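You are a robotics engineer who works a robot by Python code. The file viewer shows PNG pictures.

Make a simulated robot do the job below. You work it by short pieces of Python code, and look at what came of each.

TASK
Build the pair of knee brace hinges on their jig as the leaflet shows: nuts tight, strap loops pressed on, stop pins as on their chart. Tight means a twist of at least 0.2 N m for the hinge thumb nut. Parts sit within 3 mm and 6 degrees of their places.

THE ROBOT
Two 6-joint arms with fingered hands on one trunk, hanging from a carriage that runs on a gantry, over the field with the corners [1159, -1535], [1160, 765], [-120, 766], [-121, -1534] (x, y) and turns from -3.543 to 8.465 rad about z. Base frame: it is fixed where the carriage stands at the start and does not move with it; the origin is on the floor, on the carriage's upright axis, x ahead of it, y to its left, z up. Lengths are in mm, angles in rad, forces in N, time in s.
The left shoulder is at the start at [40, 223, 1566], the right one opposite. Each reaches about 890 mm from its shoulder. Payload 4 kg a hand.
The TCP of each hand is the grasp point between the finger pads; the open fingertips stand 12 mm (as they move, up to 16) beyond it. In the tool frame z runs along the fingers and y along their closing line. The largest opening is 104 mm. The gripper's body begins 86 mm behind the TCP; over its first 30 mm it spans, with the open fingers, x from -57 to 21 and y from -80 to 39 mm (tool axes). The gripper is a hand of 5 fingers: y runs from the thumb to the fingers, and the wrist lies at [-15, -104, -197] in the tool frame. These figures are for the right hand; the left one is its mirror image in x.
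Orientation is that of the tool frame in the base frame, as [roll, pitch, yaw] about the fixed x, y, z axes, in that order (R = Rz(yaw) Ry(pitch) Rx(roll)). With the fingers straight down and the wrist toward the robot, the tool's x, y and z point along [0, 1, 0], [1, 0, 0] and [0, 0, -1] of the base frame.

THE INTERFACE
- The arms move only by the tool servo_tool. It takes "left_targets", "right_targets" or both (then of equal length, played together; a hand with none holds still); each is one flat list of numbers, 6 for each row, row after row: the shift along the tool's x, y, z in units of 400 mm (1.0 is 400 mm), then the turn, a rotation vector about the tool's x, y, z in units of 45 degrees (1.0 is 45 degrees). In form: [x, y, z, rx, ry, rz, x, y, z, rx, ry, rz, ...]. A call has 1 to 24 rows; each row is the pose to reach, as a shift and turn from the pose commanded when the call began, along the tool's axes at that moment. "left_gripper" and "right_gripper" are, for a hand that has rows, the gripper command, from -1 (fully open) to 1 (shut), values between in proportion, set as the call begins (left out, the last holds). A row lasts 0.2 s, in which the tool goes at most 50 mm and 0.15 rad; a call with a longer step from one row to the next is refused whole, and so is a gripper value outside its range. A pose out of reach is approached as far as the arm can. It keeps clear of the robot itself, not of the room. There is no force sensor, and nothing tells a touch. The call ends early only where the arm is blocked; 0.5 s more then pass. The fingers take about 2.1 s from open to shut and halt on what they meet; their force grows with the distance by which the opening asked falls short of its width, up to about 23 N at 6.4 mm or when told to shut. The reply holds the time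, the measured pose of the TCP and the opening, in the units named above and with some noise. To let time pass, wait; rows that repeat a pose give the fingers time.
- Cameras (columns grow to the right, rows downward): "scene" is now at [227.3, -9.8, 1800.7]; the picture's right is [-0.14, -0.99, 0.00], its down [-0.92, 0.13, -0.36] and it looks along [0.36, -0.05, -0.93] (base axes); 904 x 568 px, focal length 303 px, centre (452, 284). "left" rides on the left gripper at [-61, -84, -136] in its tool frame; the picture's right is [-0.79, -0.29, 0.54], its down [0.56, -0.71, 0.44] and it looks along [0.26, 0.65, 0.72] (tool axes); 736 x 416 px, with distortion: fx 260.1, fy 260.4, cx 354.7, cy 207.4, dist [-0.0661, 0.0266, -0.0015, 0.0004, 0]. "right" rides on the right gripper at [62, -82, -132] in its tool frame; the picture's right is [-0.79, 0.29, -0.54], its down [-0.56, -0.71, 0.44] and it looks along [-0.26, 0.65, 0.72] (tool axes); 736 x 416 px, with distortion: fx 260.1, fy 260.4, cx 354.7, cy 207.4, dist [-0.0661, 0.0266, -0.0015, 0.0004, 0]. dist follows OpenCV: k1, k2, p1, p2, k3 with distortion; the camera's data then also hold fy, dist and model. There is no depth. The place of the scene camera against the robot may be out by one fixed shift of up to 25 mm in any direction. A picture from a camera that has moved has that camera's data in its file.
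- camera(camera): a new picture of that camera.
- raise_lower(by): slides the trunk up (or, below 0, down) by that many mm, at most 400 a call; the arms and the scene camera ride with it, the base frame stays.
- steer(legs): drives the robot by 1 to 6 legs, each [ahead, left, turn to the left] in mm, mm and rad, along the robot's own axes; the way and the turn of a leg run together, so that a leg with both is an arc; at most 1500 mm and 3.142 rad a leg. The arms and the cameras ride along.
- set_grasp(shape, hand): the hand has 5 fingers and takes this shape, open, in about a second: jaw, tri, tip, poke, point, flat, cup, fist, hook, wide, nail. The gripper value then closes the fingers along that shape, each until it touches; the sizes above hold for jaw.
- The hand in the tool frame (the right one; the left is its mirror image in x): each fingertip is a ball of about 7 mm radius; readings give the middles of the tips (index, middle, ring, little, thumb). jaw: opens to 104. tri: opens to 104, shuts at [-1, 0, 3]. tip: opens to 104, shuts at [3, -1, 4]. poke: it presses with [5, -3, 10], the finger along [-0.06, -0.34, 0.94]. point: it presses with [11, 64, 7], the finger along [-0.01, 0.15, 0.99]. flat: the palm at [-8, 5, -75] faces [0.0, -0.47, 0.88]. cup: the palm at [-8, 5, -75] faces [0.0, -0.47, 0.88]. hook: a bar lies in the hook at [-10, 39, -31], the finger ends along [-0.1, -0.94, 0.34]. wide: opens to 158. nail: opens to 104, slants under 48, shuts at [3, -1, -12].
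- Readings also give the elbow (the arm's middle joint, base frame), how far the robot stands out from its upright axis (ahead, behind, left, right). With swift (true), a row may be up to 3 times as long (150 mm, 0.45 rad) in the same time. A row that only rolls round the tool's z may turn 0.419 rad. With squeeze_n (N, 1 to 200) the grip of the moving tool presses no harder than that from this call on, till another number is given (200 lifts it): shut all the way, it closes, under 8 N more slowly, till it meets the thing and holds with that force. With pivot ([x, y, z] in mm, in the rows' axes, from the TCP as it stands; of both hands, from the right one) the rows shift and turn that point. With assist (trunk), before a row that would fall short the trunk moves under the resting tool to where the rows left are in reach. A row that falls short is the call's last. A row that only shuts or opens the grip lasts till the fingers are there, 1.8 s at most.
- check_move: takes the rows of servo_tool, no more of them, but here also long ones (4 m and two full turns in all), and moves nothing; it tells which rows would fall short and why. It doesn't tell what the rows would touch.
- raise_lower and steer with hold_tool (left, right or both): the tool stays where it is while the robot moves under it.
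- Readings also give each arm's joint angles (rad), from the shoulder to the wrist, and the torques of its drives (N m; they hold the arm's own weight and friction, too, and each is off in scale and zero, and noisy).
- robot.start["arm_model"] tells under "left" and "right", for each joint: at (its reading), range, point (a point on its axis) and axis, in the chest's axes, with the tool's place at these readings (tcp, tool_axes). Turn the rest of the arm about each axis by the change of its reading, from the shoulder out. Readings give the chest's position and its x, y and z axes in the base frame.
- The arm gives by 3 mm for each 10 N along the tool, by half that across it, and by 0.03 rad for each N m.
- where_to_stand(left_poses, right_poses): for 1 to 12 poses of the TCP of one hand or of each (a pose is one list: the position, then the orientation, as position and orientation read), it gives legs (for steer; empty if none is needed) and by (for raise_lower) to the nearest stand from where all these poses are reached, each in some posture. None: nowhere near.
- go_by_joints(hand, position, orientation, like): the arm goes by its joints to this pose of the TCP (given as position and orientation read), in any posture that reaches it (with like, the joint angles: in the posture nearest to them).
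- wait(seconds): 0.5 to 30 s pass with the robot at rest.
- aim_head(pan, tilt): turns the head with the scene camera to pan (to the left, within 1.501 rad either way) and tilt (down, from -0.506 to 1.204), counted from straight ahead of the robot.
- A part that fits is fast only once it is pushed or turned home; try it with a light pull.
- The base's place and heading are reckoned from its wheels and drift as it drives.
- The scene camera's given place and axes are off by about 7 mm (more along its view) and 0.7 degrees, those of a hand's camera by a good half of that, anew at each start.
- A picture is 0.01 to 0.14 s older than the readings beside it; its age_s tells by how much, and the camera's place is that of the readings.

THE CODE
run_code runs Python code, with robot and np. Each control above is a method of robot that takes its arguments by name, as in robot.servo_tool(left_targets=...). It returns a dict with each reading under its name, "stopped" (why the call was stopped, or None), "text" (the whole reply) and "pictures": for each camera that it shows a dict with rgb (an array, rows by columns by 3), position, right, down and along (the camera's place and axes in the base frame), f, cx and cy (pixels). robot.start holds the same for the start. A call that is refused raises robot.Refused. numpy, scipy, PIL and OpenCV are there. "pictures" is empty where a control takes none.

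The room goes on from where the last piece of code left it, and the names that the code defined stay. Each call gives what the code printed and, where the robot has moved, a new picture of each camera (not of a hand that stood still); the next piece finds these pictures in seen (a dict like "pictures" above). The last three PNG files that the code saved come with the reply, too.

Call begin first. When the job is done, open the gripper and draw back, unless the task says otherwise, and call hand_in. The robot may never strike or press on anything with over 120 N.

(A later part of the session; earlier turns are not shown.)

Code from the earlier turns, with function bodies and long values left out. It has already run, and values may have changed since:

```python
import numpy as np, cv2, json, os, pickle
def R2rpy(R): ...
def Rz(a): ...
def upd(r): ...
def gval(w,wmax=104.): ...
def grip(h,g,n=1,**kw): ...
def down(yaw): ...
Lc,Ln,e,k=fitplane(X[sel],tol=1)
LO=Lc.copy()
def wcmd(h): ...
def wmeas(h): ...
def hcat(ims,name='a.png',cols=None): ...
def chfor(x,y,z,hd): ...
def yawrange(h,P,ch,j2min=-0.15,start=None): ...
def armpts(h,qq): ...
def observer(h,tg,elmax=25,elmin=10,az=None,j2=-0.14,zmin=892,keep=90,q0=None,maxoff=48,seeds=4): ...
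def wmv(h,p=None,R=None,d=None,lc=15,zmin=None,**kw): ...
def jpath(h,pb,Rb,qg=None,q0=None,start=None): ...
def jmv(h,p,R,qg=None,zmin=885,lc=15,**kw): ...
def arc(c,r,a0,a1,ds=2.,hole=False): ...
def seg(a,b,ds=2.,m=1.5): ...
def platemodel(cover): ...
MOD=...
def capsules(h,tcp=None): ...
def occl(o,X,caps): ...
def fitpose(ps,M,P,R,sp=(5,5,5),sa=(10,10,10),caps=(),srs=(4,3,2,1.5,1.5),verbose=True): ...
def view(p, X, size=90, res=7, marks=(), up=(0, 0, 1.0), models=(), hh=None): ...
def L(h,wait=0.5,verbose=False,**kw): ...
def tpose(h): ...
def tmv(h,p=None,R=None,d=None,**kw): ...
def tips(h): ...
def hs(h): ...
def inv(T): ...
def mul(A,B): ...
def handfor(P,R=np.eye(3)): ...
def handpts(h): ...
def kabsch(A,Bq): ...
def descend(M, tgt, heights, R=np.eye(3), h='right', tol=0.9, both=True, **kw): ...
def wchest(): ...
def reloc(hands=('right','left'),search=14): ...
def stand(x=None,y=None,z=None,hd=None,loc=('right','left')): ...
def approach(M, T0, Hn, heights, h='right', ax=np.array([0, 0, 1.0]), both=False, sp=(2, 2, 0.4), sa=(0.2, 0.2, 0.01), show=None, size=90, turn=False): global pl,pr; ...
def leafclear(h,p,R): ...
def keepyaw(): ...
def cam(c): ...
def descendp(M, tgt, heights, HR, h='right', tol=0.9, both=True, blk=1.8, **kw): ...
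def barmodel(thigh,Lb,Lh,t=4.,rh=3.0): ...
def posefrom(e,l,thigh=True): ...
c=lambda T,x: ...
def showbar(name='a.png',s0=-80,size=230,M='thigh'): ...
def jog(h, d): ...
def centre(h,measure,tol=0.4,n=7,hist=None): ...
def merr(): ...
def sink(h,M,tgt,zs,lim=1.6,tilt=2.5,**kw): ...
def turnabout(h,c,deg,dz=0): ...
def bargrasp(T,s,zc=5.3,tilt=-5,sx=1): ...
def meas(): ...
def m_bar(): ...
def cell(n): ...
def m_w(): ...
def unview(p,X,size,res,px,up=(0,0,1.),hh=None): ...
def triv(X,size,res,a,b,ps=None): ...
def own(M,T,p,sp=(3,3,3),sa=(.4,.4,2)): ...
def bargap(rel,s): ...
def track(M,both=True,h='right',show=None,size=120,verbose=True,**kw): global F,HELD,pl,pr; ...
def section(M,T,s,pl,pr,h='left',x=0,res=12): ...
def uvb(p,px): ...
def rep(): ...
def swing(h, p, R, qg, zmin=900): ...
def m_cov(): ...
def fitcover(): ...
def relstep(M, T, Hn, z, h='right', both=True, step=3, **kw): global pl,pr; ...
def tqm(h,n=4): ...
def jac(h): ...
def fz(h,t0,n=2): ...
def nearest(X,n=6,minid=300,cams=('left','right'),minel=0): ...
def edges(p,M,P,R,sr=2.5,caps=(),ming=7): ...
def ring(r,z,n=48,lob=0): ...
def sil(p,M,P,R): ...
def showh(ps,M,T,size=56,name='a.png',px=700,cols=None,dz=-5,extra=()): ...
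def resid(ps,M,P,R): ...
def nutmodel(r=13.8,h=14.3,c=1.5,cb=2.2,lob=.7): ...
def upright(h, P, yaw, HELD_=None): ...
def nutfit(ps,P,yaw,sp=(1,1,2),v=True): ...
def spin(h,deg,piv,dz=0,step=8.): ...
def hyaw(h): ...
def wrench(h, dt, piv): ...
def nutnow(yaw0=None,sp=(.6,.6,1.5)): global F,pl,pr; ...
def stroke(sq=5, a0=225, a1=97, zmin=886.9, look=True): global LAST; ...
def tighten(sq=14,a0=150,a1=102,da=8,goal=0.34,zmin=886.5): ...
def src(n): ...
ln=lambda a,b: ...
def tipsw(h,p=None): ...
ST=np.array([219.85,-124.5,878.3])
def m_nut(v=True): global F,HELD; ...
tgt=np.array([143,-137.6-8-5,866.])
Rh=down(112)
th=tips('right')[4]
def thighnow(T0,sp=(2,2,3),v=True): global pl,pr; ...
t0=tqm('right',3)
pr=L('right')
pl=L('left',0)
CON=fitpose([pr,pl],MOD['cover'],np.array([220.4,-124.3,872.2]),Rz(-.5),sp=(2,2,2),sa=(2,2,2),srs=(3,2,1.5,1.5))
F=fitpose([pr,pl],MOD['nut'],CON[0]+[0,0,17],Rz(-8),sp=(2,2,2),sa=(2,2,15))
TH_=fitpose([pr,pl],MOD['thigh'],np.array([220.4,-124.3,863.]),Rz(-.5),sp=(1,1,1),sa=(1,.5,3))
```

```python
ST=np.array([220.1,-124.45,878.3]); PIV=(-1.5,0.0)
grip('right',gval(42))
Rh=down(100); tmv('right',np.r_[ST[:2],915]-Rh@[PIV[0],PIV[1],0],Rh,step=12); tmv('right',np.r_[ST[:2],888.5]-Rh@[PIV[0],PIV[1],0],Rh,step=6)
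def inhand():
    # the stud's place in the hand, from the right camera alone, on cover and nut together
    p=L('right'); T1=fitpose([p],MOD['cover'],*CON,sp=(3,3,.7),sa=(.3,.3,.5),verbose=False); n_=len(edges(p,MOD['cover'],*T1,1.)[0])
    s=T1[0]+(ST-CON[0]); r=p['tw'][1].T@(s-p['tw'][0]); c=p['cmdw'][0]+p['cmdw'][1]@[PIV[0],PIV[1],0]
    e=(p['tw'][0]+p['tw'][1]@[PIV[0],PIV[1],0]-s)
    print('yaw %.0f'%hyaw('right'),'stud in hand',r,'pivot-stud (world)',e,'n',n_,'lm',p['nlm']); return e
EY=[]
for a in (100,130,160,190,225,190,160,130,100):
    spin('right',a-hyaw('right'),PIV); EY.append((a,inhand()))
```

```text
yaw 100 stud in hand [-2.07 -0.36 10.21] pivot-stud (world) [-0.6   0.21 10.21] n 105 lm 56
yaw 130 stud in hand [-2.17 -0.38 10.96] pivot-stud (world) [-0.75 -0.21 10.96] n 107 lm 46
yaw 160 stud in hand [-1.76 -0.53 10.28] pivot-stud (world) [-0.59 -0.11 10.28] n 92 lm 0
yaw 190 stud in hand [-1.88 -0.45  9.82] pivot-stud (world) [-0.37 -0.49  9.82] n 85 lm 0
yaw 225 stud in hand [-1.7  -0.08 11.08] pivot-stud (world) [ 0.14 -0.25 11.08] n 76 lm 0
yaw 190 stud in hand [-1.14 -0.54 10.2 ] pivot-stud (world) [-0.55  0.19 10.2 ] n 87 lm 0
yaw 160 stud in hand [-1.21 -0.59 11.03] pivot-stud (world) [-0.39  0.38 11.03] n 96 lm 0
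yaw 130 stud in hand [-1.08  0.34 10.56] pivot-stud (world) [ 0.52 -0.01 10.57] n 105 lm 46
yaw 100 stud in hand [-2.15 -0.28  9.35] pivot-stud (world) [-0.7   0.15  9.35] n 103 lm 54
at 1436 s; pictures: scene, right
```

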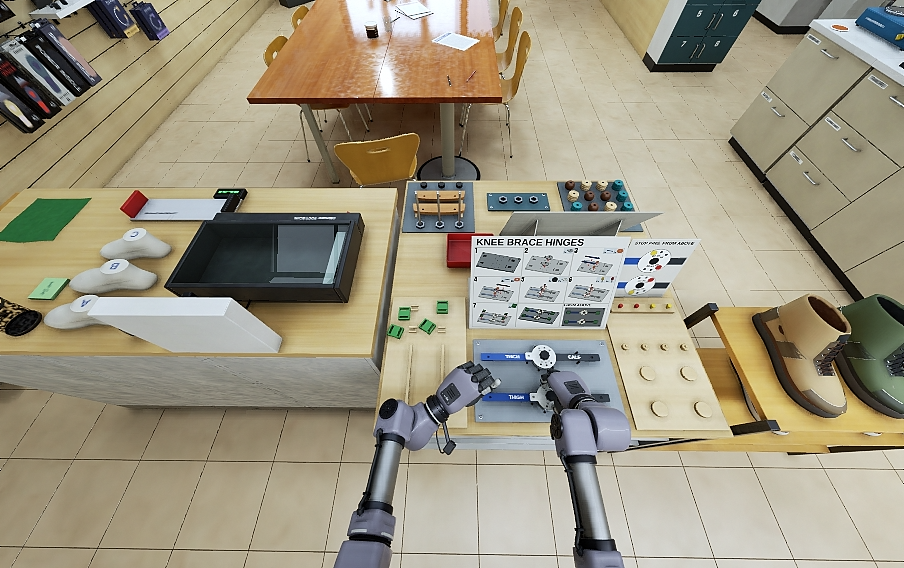

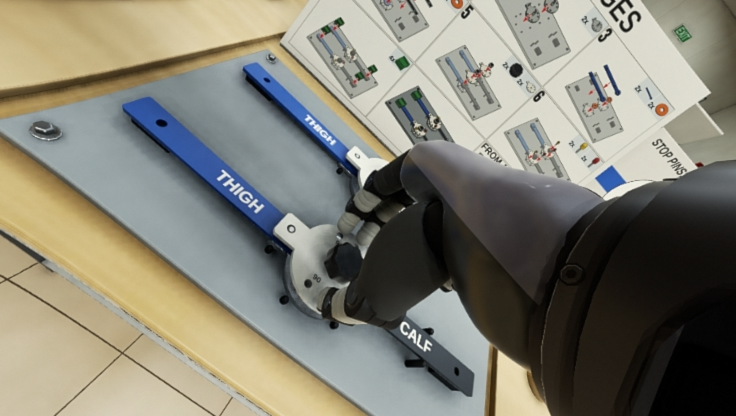

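```python
def cov(C0,v=True):
    C1=fitpose([pr,pl],MOD['cover'],*C0,sp=(1.5,1.5,1.5),sa=(1.5,1.5,2),srs=(3,2,1.5,1.5),verbose=False); n_=sum(len(edges(p,MOD['cover'],*C1,1.)[0]) for p in (pr,pl))
    if v: print('      cover',C1[0],np.degrees(R2rpy(C1[1])),'n',n_,'res %.2f'%resid([pr,pl],MOD['cover'],*C1)[0])
    return C1
for k in range(2):
    z0=F[0][2]; m_=stroke(a1=100); C_=cov(CON)
    if abs(m_)>0.12 or z0-F[0][2]<0.1: break
hcat([view(p,ST+[-8,0,-8],100,8,marks=sil(p,MOD['nut'],*F),models=[(MOD['cover'],*C_)]) for p in (pr,pl)],'a.png')
```

```text
stroke: w 20.4 force [-1.17  0.43 -0.88] Mz -0.09
   hand yaw 100 nut top 889.54 err [ 0.22 -0.81] yaw 3.0 res 0.29 in hand [-1.34 -0.47 -0.98] w 37.7 lm 54 45
      cover [ 220.05 -124.97  872.32] [ 0.16 -0.23  0.14] n 254 res 0.22
stroke: w 20.9 force [-0.09 -0.68 -0.59] Mz -0.01
   hand yaw 100 nut top 889.24 err [-1.05 -0.13] yaw 17.2 res 0.37 in hand [-0.24  0.21 -1.23] w 36.9 lm 54 45
      cover [ 219.38 -124.25  872.25] [ 0.15 -0.23 -0.12] n 247 res 0.22
at 1463 s; pictures: scene, right, a.png
```

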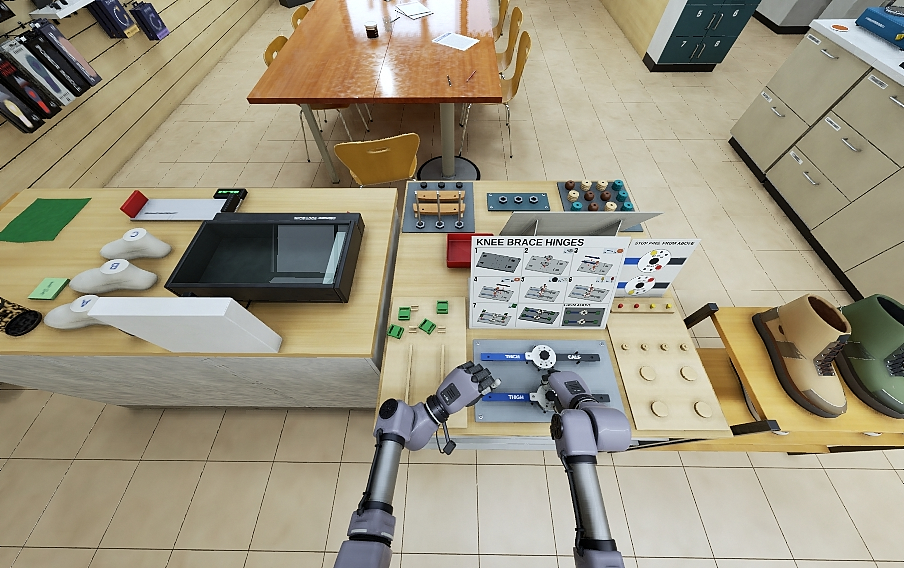

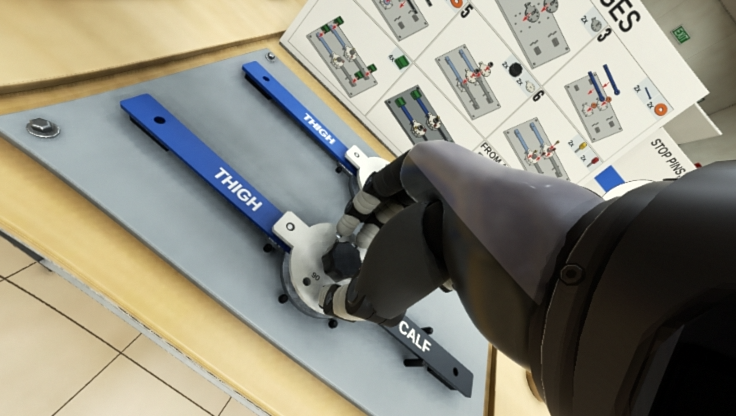

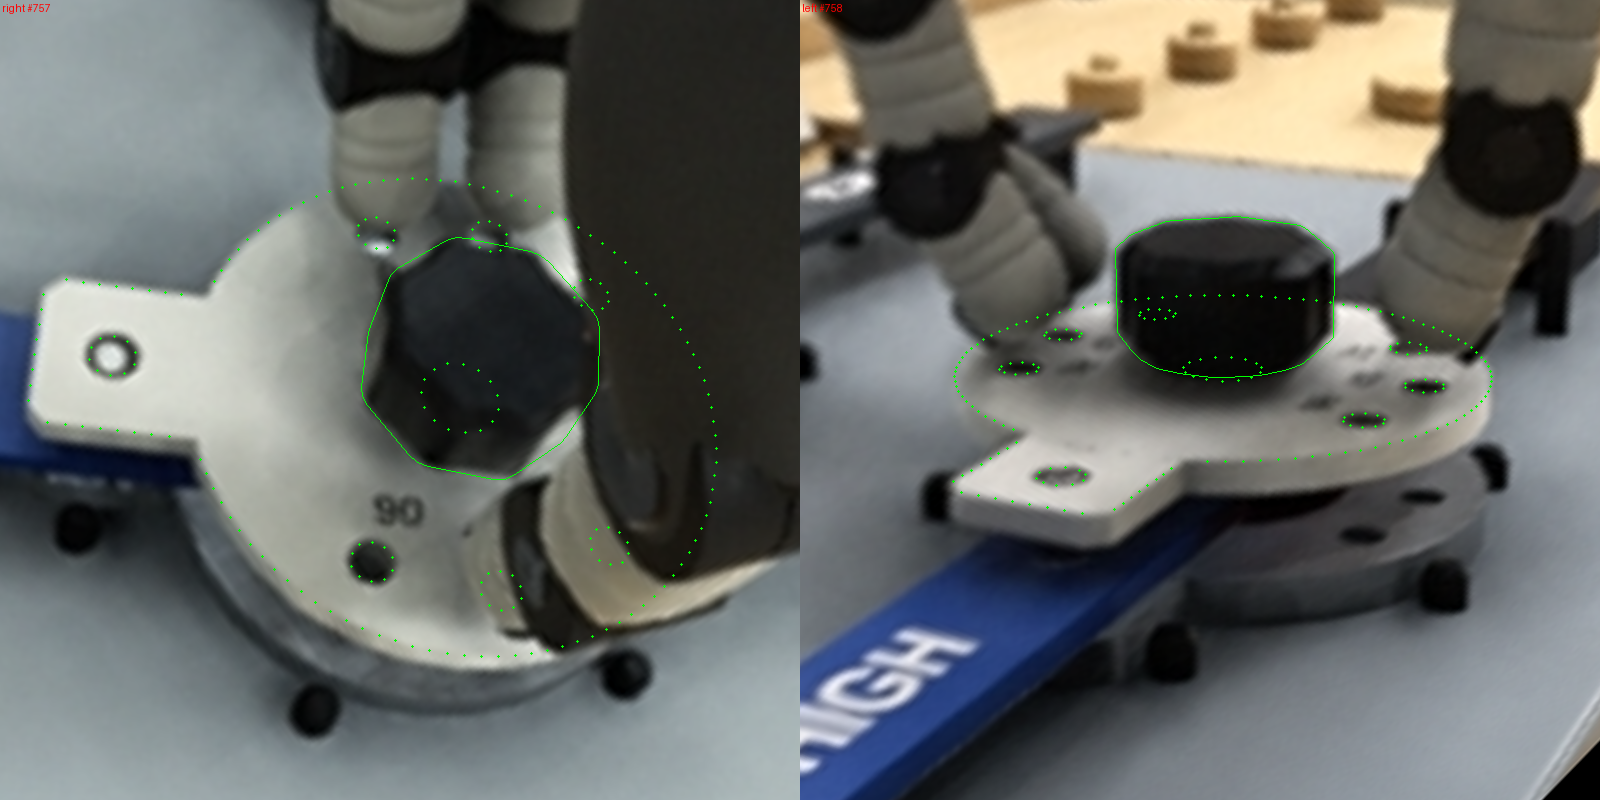

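```python
PIV=(-1.8,0.0)
for k in range(5):
    z0=F[0][2]; m_=stroke(a1=100); C_=cov(CON)
    if m_>0.12 or z0-F[0][2]<0.05 or abs(C_[0][2]-872.2)>0.6: break
hcat([view(p,ST+[-8,0,-8],100,8,marks=sil(p,MOD['nut'],*F),models=[(MOD['cover'],*C_)]) for p in (pr,pl)],'a.png')
```

```text
stroke: w 21.1 force [-2.34 -1.19 -0.22] Mz -0.08
   hand yaw 100 nut top 888.75 err [ 0.76 -0.24] yaw 0.7 res 0.28 in hand [-0.72 -0.16 -0.36] w 37.9 lm 54 45
      cover [ 220.77 -124.88  872.19] [ 0.11 -0.2   0.18] n 259 res 0.22
stroke: w 20.1 force [ 0.04 -0.26 -0.28] Mz -0.02
   hand yaw 100 nut top 888.33 err [-0.68 -0.49] yaw 11.4 res 0.30 in hand [-1.98 -0.36 -1.72] w 36.6 lm 54 44
      cover [ 219.27 -124.84  872.21] [ 0.16 -0.2   0.11] n 246 res 0.25
stroke: w 21.9 force [-1.11 -1.32 -0.28] Mz -0.01
   hand yaw 100 nut top 888.17 err [0.37 0.11] yaw 42.8 res 0.29 in hand [-2.06 -0.2  -1.71] w 38.3 lm 54 45
      cover [ 219.93 -124.31  872.22] [ 0.09 -0.24  0.03] n 238 res 0.21
stroke: w 19.5 force [-0.59 -0.79  2.46] Mz -0.01
   hand yaw 100 nut top 887.81 err [-1.22 -0.35] yaw 20.4 res 0.30 in hand [-0.1   0.13 -1.98] w 36.3 lm 54 45
      cover [ 219.08 -124.65  872.14] [-0.03 -0.2   0.03] n 220 res 0.23
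stroke: w 20.6 force [-0.83 -0.68 -1.23] Mz -0.03
   hand yaw 100 nut top 887.50 err [ 0.88 -0.35] yaw 40.7 res 0.27 in hand [-2.64 -0.52 -0.25] w 39.1 lm 54 45
      cover [ 220.43 -124.74  872.24] [ 0.15 -0.24  0.12] n 233 res 0.22
at 1529 s; pictures: scene, a.png
```

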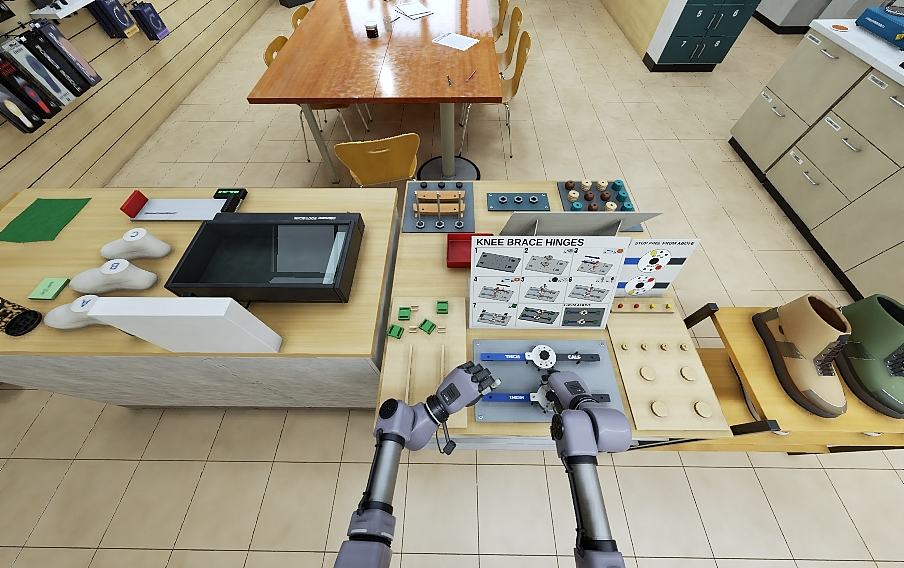

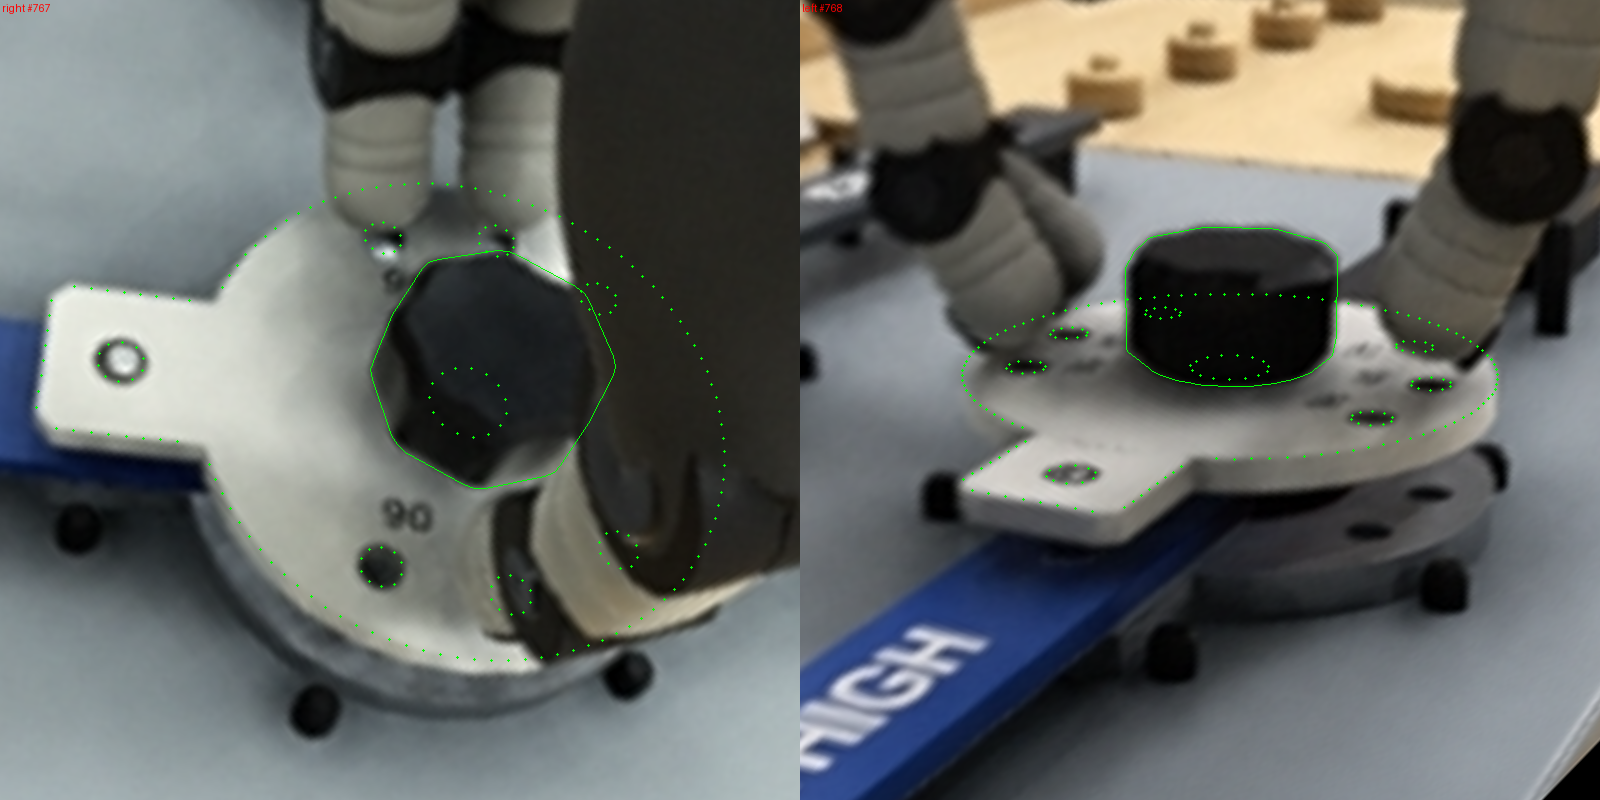

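```python
for k in range(3):
    z0=F[0][2]; m_=stroke(a1=100); C_=cov(CON); print('      ',LAST[1])
    if m_>0.04 or z0-F[0][2]<0.15 or abs(C_[0][2]-872.2)>0.6 or C_[1][1,0]<-0.012: break
hcat([view(p,ST+[-8,0,-8],100,8,marks=sil(p,MOD['nut'],*F),models=[(MOD['cover'],*C_)]) for p in (pr,pl)],'a.png')
```

```text
stroke: w 20.8 force [-1.   -0.44  0.02] Mz -0.06
   hand yaw 100 nut top 887.23 err [-0.08 -1.11] yaw 9.1 res 0.26 in hand [-1.4  -0.38  0.65] w 37.8 lm 54 45
      cover [ 219.54 -125.28  872.36] [ 0.15 -0.27 -0.25] n 242 res 0.22
       [ 0.41  0.86  0.11 -0.11  0.04 -0.04]
stroke: w 18.3 force [-0.19 -1.31 -0.36] Mz -0.07
   hand yaw 100 nut top 886.83 err [0.33 0.29] yaw 31.6 res 0.24 in hand [-1.83 -0.13  0.7 ] w 36.4 lm 54 45
      cover [ 220.3  -124.28  872.19] [ 0.06 -0.25 -0.29] n 249 res 0.23
       [ 1.07  0.44  0.47  0.05  0.24 -0.01]
stroke: w 18.2 force [-1.11 -0.98 -0.53] Mz -0.04
   hand yaw 100 nut top 886.57 err [ 0.7  -0.19] yaw 0.6 res 0.26 in hand [-2.56 -0.29  0.27] w 39.4 lm 54 45
      cover [ 220.7  -124.95  872.09] [ 0.09 -0.14 -0.64] n 242 res 0.21
       [ 0.86  0.93  0.53 -0.15  0.24 -0.02]
at 1569 s; pictures: scene, a.png
```

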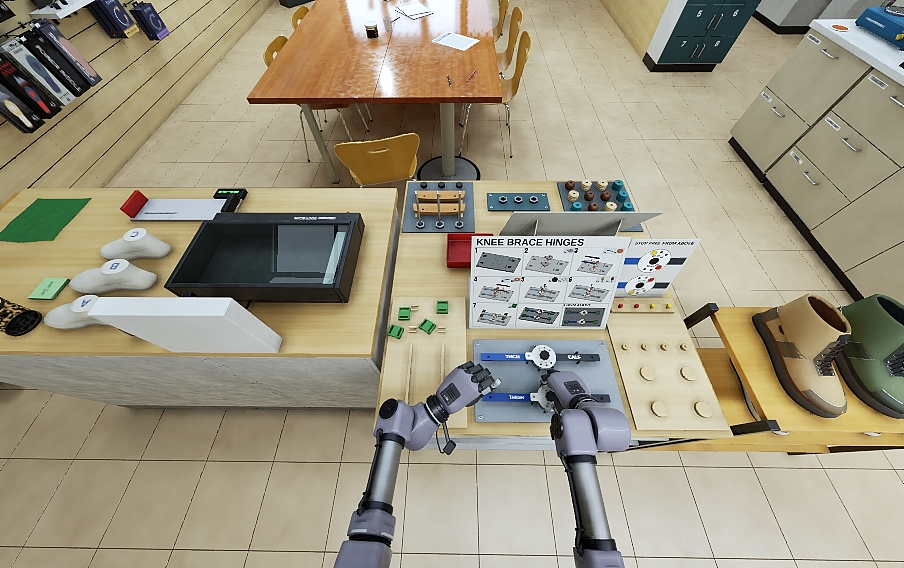

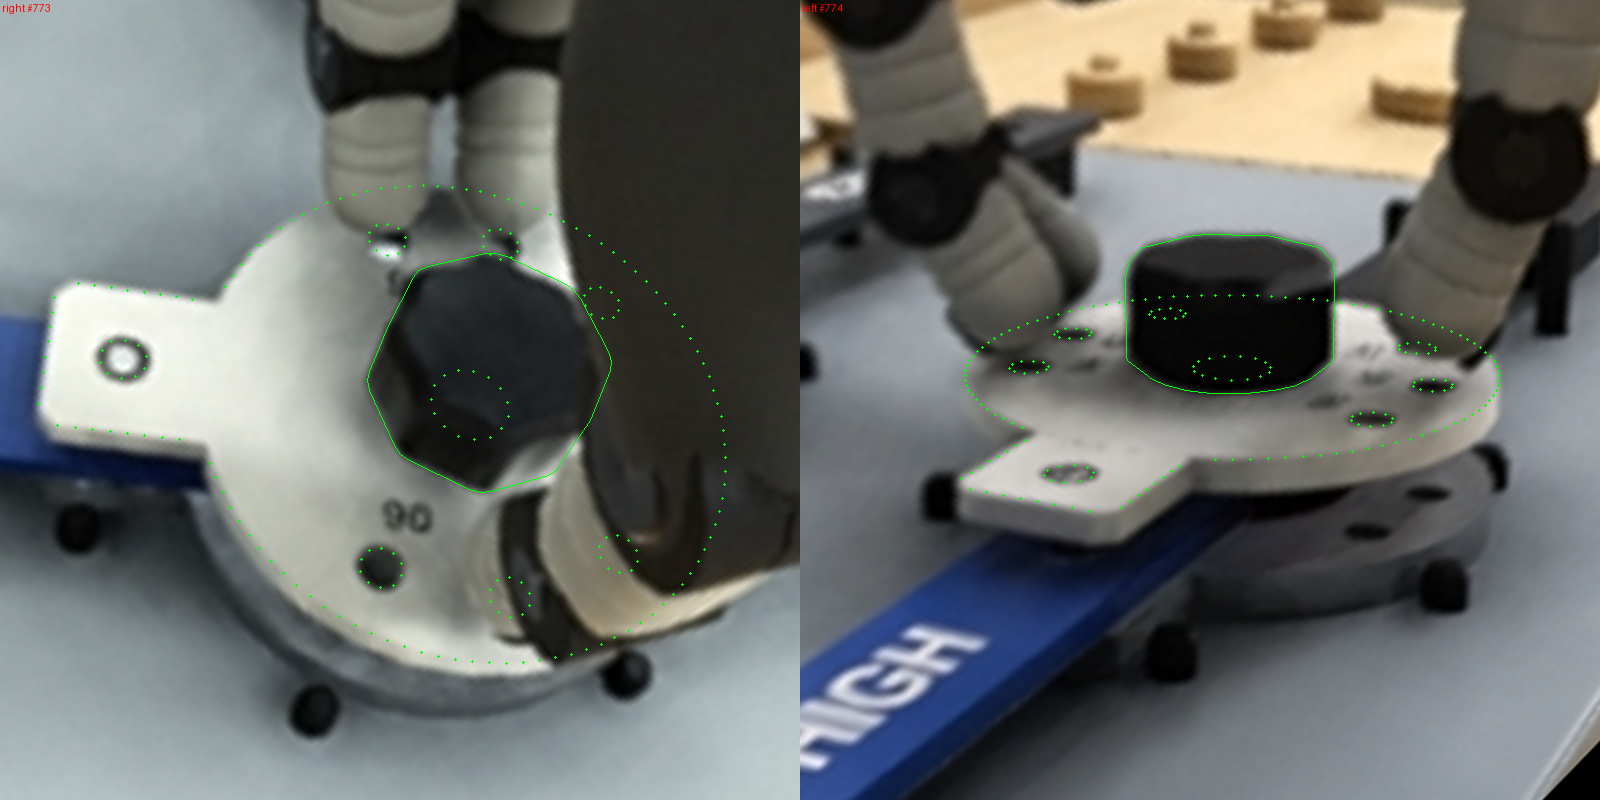

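```python
PIV=(-2.0,0.0); BASE={}
def tighten2(sq=20,a0=156,a1=102,da=6,goal=0.30,zh=886.3):
    p_,R_=tpose('right'); c=p_+R_@[PIV[0],PIV[1],0]; dz=zh-p_[2]; e=ST[:2]-c[:2]
    d=np.r_[np.where(np.abs(e)>0.7,e,0),dz if abs(dz)>0.8 else 0]
    if d.any(): wmv('right',d=d)
    A=np.arange(a0,a1-1,-da); key=tuple(ST.round())
    spin('right',a0+6-hyaw('right'),PIV)
    if key not in BASE:
        base=[]
        for a in A: spin('right',a-hyaw('right'),PIV); base.append(tqm('right',3))
        BASE[key]=np.polyfit(A,np.array(base),2); spin('right',a0+6-hyaw('right'),PIV)
    co=BASE[key]; spin('right',a0-hyaw('right'),PIV); grip('right',gval(30)); grip('right',gval(12),squeeze_n=sq); upd(robot.wait(seconds=0.5))
    for a in A:
        if a!=a0: spin('right',a-hyaw('right'),PIV,step=2)
        dt=tqm('right',3)-np.array([np.polyval(co[:,j],a) for j in range(6)]); W=wrench('right',dt,PIV)
        print('yaw',a,'force',W[:3],'Mz %.2f'%W[5]); rel=nutnow()
        if W[5]>goal or np.hypot(W[0],W[1])>6 or rel[0][0]<-6.5 or F[0][2]>887.6: break
    t1=tqm('right',3); grip('right',gval(40)); upd(robot.wait(seconds=0.5)); W2=wrench('right',t1-tqm('right',3),PIV); print('released',W2); nutnow(); cov(CON)
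    return W[5]
ST=np.array([220.0,-124.7,878.3])
tighten2()
```

```text
yaw 156 force [-0.15 -0.66 -0.29] Mz -0.01
   hand yaw 156 nut top 886.68 err [0.13 0.35] yaw 1.4 res 0.20 in hand [-2.81  0.74 -0.04] w 18.8 lm 0 44
yaw 150 force [-0.86 -0.66  0.4 ] Mz 0.07
   hand yaw 150 nut top 886.53 err [0.33 0.82] yaw 2.5 res 0.22 in hand [-3.4   0.28 -0.74] w 17.4 lm 3 45
yaw 144 force [-1.65 -1.3   0.36] Mz 0.07
   hand yaw 144 nut top 886.78 err [-0.21  0.63] yaw 38.7 res 0.15 in hand [-3.    0.58 -0.65] w 17.7 lm 9 45
yaw 138 force [-2.24 -1.97  1.05] Mz 0.07
   hand yaw 138 nut top 886.82 err [-0.16  0.82] yaw 34.3 res 0.13 in hand [-3.36  0.74 -0.35] w 17.7 lm 27 45
yaw 132 force [-0.32 -0.37  0.68] Mz 0.09
   hand yaw 132 nut top 886.52 err [0.46 0.63] yaw 26.9 res 0.15 in hand [-3.2   0.87 -0.32] w 17.7 lm 41 45
yaw 126 force [-1.82 -1.72  0.68] Mz 0.06
   hand yaw 126 nut top 886.65 err [0.75 0.42] yaw 22.4 res 0.15 in hand [-3.59  0.84  0.02] w 17.7 lm 51 44
yaw 120 force [-0.13 -0.26 -0.05] Mz 0.07
   hand yaw 120 nut top 886.70 err [0.54 0.12] yaw 16.6 res 0.12 in hand [-3.43  0.25 -0.58] w 17.7 lm 61 45
yaw 114 force [-2.36 -0.31 -0.  ] Mz 0.11
   hand yaw 114 nut top 886.45 err [0.72 0.47] yaw 11.5 res 0.14 in hand [-3.74  0.71  0.03] w 17.8 lm 63 45
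yaw 108 force [-2.41 -0.11 -0.15] Mz 0.09
   hand yaw 108 nut top 886.54 err [0.83 0.5 ] yaw 9.1 res 0.13 in hand [-3.82  0.85 -0.35] w 18.0 lm 61 45
yaw 102 force [-2.85  0.22  0.1 ] Mz 0.10
   hand yaw 102 nut top 886.43 err [0.95 0.55] yaw 1.4 res 0.13 in hand [-3.53  1.04  0.12] w 17.8 lm 59 45
released [-3.01  0.19 -0.02  0.02  0.01  0.09]
   hand yaw 102 nut top 886.33 err [ 0.83 -0.02] yaw 44.8 res 0.26 in hand [-2.45  0.48 -0.22] w 41.1 lm 59 45
      cover [ 220.85 -125.27  871.89] [ 0.07 -0.26 -0.94] n 234 res 0.22
at 1633 s; pictures: scene
```

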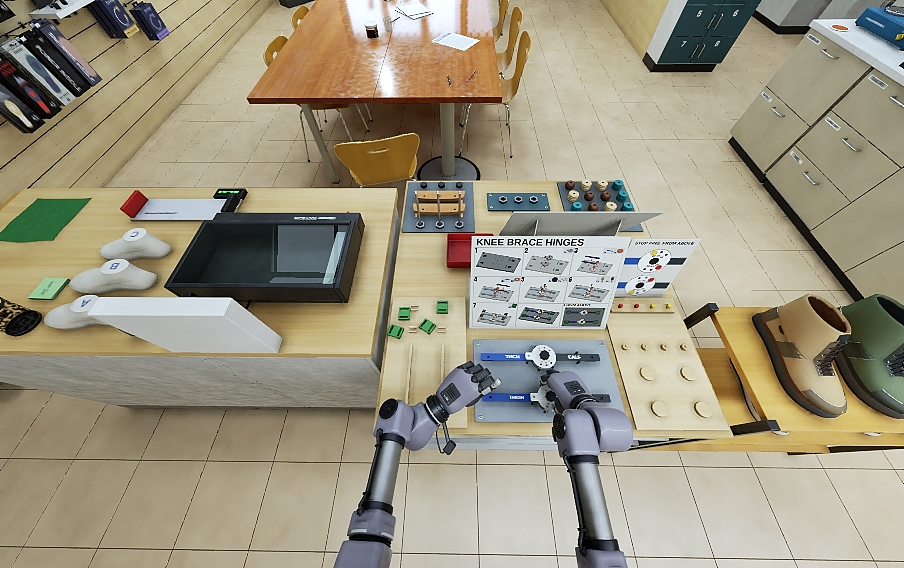

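```python
m_=tighten2()
if m_<0.26: m_=tighten2()
```

```text
yaw 156 force [-0.4  -0.66 -0.82] Mz -0.05
   hand yaw 156 nut top 886.55 err [-0.73  1.01] yaw 3.1 res 0.29 in hand [-2.43  0.75 -0.31] w 18.1 lm 0 44
yaw 150 force [-0.11 -1.52 -0.71] Mz 0.02
   hand yaw 150 nut top 887.13 err [-0.89  0.54] yaw 44.3 res 0.24 in hand [-3.5   1.7  -0.36] w 17.7 lm 2 44
yaw 144 force [-0.37 -0.09 -1.06] Mz 0.10
   hand yaw 144 nut top 886.63 err [0.02 0.32] yaw 41.2 res 0.17 in hand [-3.28  1.23 -0.3 ] w 17.9 lm 8 44
yaw 138 force [-0.52 -1.92 -0.05] Mz 0.10
   hand yaw 138 nut top 886.68 err [0.03 0.86] yaw 36.1 res 0.15 in hand [-3.41  0.41 -1.22] w 17.9 lm 27 44
yaw 132 force [-2.25 -1.01 -0.  ] Mz 0.11
   hand yaw 132 nut top 886.47 err [0.08 0.93] yaw 29.8 res 0.14 in hand [-3.3   0.68 -0.88] w 17.9 lm 40 45
yaw 126 force [-1.92 -1.72 -0.69] Mz 0.12
   hand yaw 126 nut top 886.75 err [0.67 0.9 ] yaw 21.3 res 0.15 in hand [-3.62  0.89 -0.03] w 17.7 lm 50 44
yaw 120 force [-2.13 -2.03  0.59] Mz 0.14
   hand yaw 120 nut top 886.39 err [1.03 0.75] yaw 20.1 res 0.12 in hand [-4.26  1.01 -0.19] w 17.8 lm 61 44
yaw 114 force [-1.6  -2.15  0.44] Mz 0.15
   hand yaw 114 nut top 886.45 err [1.05 0.55] yaw 13.1 res 0.14 in hand [-3.98  0.53 -0.51] w 17.8 lm 63 44
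yaw 108 force [-2.56 -2.27  0.92] Mz 0.15
   hand yaw 108 nut top 886.42 err [0.91 0.43] yaw 9.2 res 0.12 in hand [-4.12  0.82 -0.1 ] w 17.8 lm 62 45
yaw 102 force [-2.85 -1.08 -0.18] Mz 0.17
   hand yaw 102 nut top 886.42 err [1.06 0.62] yaw 6.0 res 0.12 in hand [-4.27  1.13 -0.05] w 18.0 lm 59 45
released [-2.69 -0.91 -0.45 -0.03 -0.    0.16]
   hand yaw 102 nut top 886.24 err [0.71 0.16] yaw 2.6 res 0.27 in hand [-2.5   0.64  0.57] w 41.6 lm 59 44
      cover [ 220.63 -125.19  871.86] [ 0.09 -0.23 -1.49] n 248 res 0.23
yaw 156 force [ 0.11 -1.08  0.32] Mz -0.01
   hand yaw 156 nut top 886.01 err [0.99 1.34] yaw 39.4 res 0.33 in hand [-2.72  1.4   0.95] w 17.4 lm 0 45
yaw 150 force [-0.26 -1.55  0.22] Mz 0.05
   hand yaw 150 nut top 886.68 err [-1.18  0.59] yaw 4.4 res 0.16 in hand [-3.15  0.9  -0.92] w 17.7 lm 2 45
yaw 144 force [-0.38 -0.93  0.31] Mz 0.15
   hand yaw 144 nut top 886.51 err [-0.65  0.56] yaw 40.1 res 0.19 in hand [-3.68  0.81  0.22] w 17.7 lm 8 45
yaw 138 force [-0.81 -2.84  1.66] Mz 0.21
   hand yaw 138 nut top 886.55 err [-0.52  0.83] yaw 38.9 res 0.14 in hand [-3.92  1.09  0.  ] w 17.7 lm 26 44
yaw 132 force [-0.63 -2.37  0.68] Mz 0.13
   hand yaw 132 nut top 886.51 err [0.08 0.8 ] yaw 36.6 res 0.13 in hand [-4.03  0.9  -0.21] w 17.3 lm 41 45
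yaw 126 force [-1.39 -2.11  0.4 ] Mz 0.22
   hand yaw 126 nut top 886.44 err [0.44 0.69] yaw 30.6 res 0.15 in hand [-4.01  0.8  -0.07] w 17.2 lm 51 45
yaw 120 force [-1.85 -2.03  0.39] Mz 0.21
   hand yaw 120 nut top 886.47 err [0.66 0.58] yaw 26.5 res 0.16 in hand [-4.14  1.12  0.51] w 17.2 lm 62 45
yaw 114 force [-2.07 -1.09 -0.18] Mz 0.23
   hand yaw 114 nut top 886.47 err [0.7  0.56] yaw 20.7 res 0.14 in hand [-4.19  0.98  0.18] w 17.2 lm 63 45
yaw 108 force [-2.24 -1.93  0.46] Mz 0.25
   hand yaw 108 nut top 886.37 err [1.18 0.49] yaw 15.8 res 0.15 in hand [-4.24  0.84  0.02] w 17.2 lm 62 44
yaw 102 force [-1.92 -0.42  0.32] Mz 0.24
   hand yaw 102 nut top 886.33 err [1.1  0.46] yaw 7.4 res 0.20 in hand [-4.27  1.38  0.27] w 17.7 lm 59 44
released [-1.82 -0.02 -0.24  0.   -0.01  0.22]
   hand yaw 102 nut top 886.53 err [ 0.94 -0.12] yaw 9.0 res 0.25 in hand [-3.24  0.88 -0.12] w 41.1 lm 59 45
      cover [ 220.77 -125.3   872.19] [ 0.14 -0.26 -1.49] n 225 res 0.21
at 1714 s; pictures: scene
```

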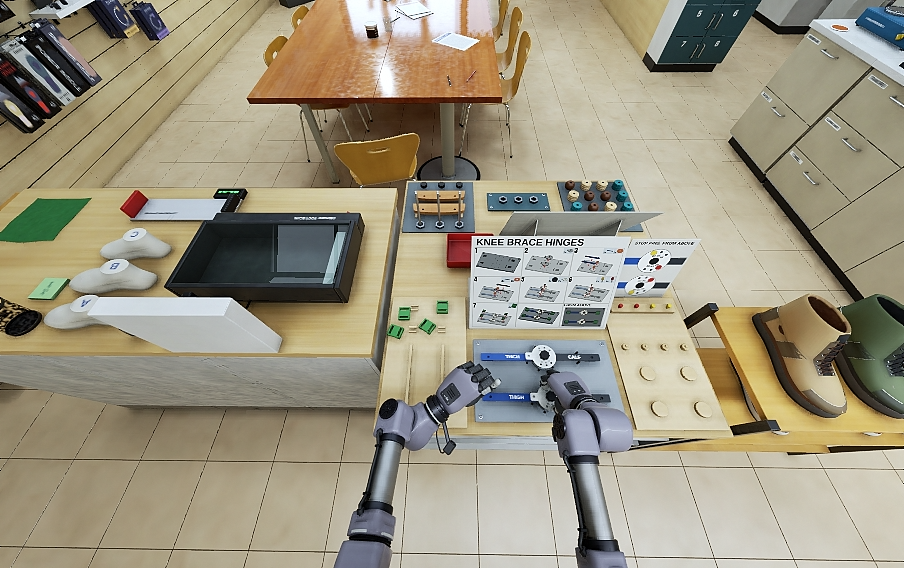

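```python
m_=tighten2(sq=22,goal=0.31)
hcat([view(p,ST+[-8,0,-8],100,8,marks=sil(p,MOD['nut'],*F)) for p in (pr,pl)],'a.png')
```

```text
yaw 156 force [ 0.13 -0.26 -0.45] Mz -0.02
   hand yaw 156 nut top 886.45 err [-1.01  0.54] yaw 12.1 res 0.30 in hand [-1.    1.08  0.28] w 19.0 lm 0 45
yaw 150 force [-0.45 -0.53  0.33] Mz 0.02
   hand yaw 150 nut top 886.45 err [-1.2   0.55] yaw 11.6 res 0.22 in hand [-1.31  0.78 -0.11] w 18.3 lm 2 45
yaw 144 force [-0.86 -2.5   0.82] Mz 0.16
   hand yaw 144 nut top 886.26 err [-0.25  0.87] yaw 12.0 res 0.27 in hand [-2.28  0.13  1.09] w 18.3 lm 8 45
yaw 138 force [-2.17 -0.59  0.35] Mz 0.22
   hand yaw 138 nut top 886.19 err [-0.04  0.9 ] yaw 2.6 res 0.22 in hand [-2.08  0.21  0.16] w 17.9 lm 25 45
yaw 132 force [ 1.05  1.31 -0.05] Mz 0.18
   hand yaw 132 nut top 886.43 err [-1.51  0.  ] yaw 43.0 res 0.25 in hand [0.74 0.04 0.17] w 18.0 lm 41 45
yaw 126 force [0.85 0.17 0.49] Mz 0.13
   hand yaw 126 nut top 886.56 err [-2.1   0.16] yaw 3.7 res 0.21 in hand [0.82 0.65 0.38] w 17.4 lm 51 45
yaw 120 force [ 2.98  0.8  -0.5 ] Mz 0.19
   hand yaw 120 nut top 886.21 err [-2.07  0.25] yaw 43.2 res 0.23 in hand [1.63 0.72 0.6 ] w 16.9 lm 62 45
yaw 114 force [ 2.28 -0.42  0.89] Mz 0.25
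   hand yaw 114 nut top 886.29 err [-2.33  0.41] yaw 43.7 res 0.19 in hand [1.5  0.91 0.25] w 17.1 lm 62 45
yaw 108 force [2.83 0.91 1.82] Mz 0.29
   hand yaw 108 nut top 886.36 err [-2.54  0.31] yaw 42.8 res 0.19 in hand [2.42 1.16 0.12] w 17.1 lm 62 45
yaw 102 force [ 4.86 -0.31  0.59] Mz 0.32
   hand yaw 102 nut top 886.21 err [-2.04  0.36] yaw 36.6 res 0.23 in hand [3.02 1.63 0.9 ] w 17.4 lm 59 45
released [ 5.17  0.19 -0.36  0.02 -0.03  0.26]
   hand yaw 102 nut top 886.01 err [-2.21  0.43] yaw 38.3 res 0.30 in hand [ 0.23  0.19 -0.06] w 40.5 lm 59 45
      cover [ 217.81 -125.    871.68] [-0.04 -0.29 -1.95] n 246 res 0.29
at 1756 s; pictures: scene, a.png
```

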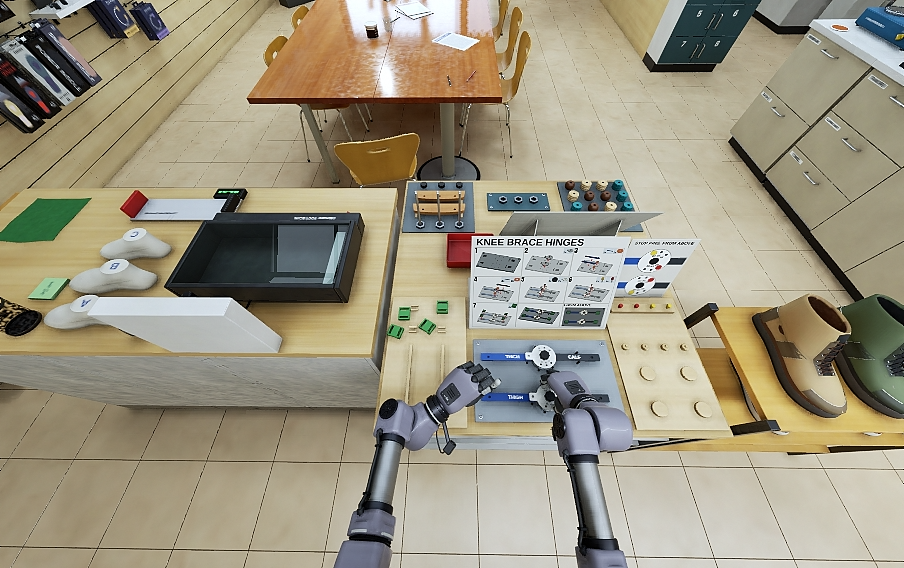

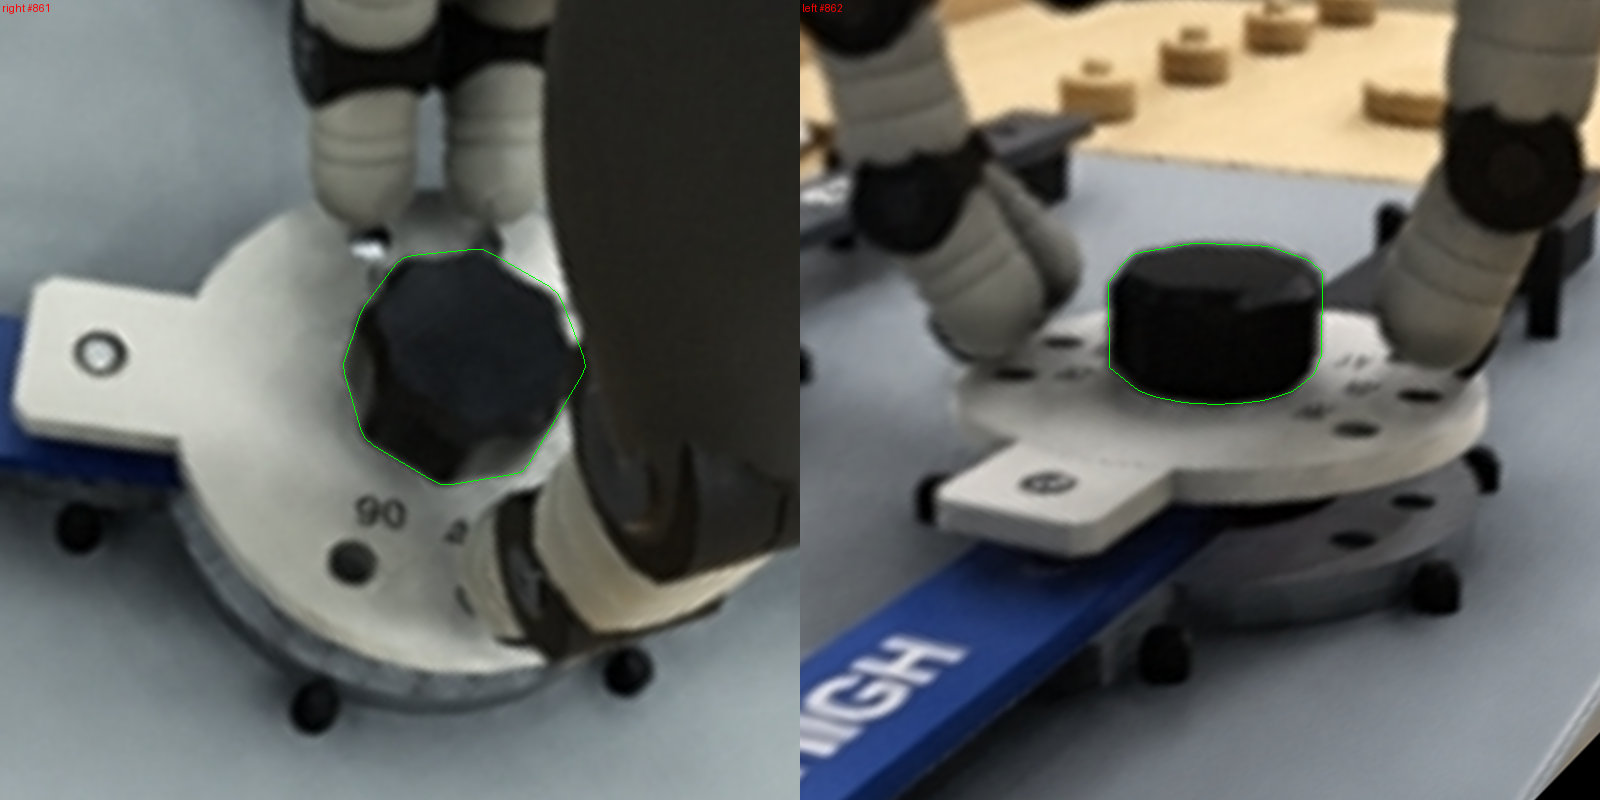

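```python
BASE[(219.,-125.,878.)]=BASE[(220.,-125.,878.)]
ST=np.array([219.4,-124.7,878.3])
m_=tighten2(sq=22,a0=151,a1=103,goal=0.32)
```

```text
yaw 151 force [-0.1  -0.37 -0.18] Mz -0.07
   hand yaw 151 nut top 886.22 err [-0.44  0.57] yaw 40.8 res 0.19 in hand [-2.03  2.08 -0.59] w 18.9 lm 2 44
yaw 145 force [-0.43 -2.35  0.9 ] Mz -0.02
   hand yaw 145 nut top 886.10 err [-0.25  1.52] yaw 39.3 res 0.16 in hand [-2.8   2.15  0.18] w 18.8 lm 7 45
yaw 139 force [-0.65 -1.62  0.46] Mz 0.08
   hand yaw 139 nut top 886.44 err [-0.98  0.91] yaw 37.2 res 0.15 in hand [-3.34  1.42 -0.55] w 18.1 lm 20 45
yaw 133 force [-0.55 -2.66 -0.04] Mz 0.20
   hand yaw 133 nut top 887.12 err [0.68 1.41] yaw 39.8 res 0.19 in hand [-3.9   1.35 -0.63] w 18.2 lm 40 45
yaw 127 force [-1.42 -2.54  0.81] Mz 0.29
   hand yaw 127 nut top 886.91 err [1.19 1.24] yaw 30.3 res 0.20 in hand [-4.1   1.08 -0.81] w 18.5 lm 50 45
yaw 121 force [-2.37 -2.31  0.62] Mz 0.35
   hand yaw 121 nut top 886.91 err [1.44 1.29] yaw 27.4 res 0.18 in hand [-4.05  1.6  -0.2 ] w 18.4 lm 56 44
released [-2.58 -2.23  0.47 -0.02  0.    0.35]
   hand yaw 121 nut top 886.07 err [1.44 0.53] yaw 32.4 res 0.28 in hand [-2.76  0.42  0.66] w 41.4 lm 61 44
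      cover [ 220.67 -124.91  871.75] [ 0.1  -0.24 -1.78] n 242 res 0.27
at 1785 s; pictures: scene, right
```

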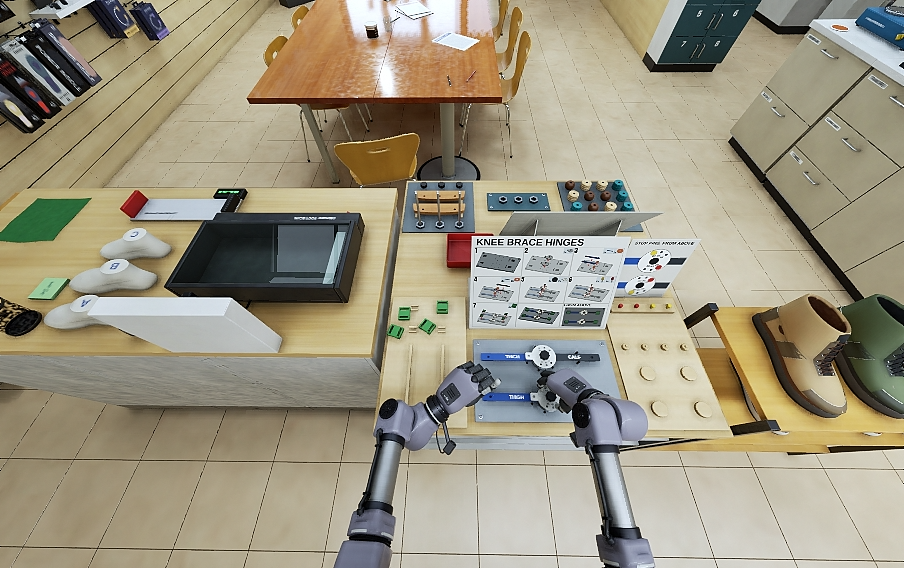

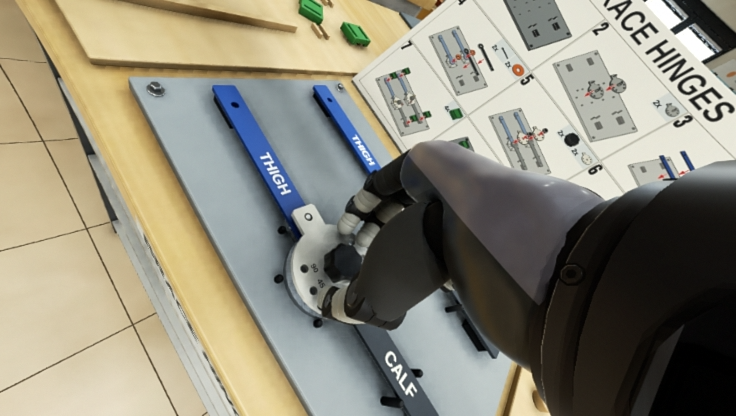

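```python
CON=cov(CON,False)
wmv('right',d=[0,0,55],step=12)
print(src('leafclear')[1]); print(LO,Ln)
ps=nearest(np.array([533,147,872.]),n=6,minid=0)
print([(p['id'],p['position'].round()) for p in ps])
hcat([view(p,[533,147,865],120,4.4) for p in ps],'a.png',3)
```

```text
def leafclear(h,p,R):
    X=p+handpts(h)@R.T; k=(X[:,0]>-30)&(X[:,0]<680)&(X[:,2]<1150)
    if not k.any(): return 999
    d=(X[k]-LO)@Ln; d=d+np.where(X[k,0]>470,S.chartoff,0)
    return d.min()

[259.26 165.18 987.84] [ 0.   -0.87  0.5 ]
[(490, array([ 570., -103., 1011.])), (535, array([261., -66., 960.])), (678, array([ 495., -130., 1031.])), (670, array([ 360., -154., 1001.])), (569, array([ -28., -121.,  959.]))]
at 1786 s; pictures: scene, right, a.png
```

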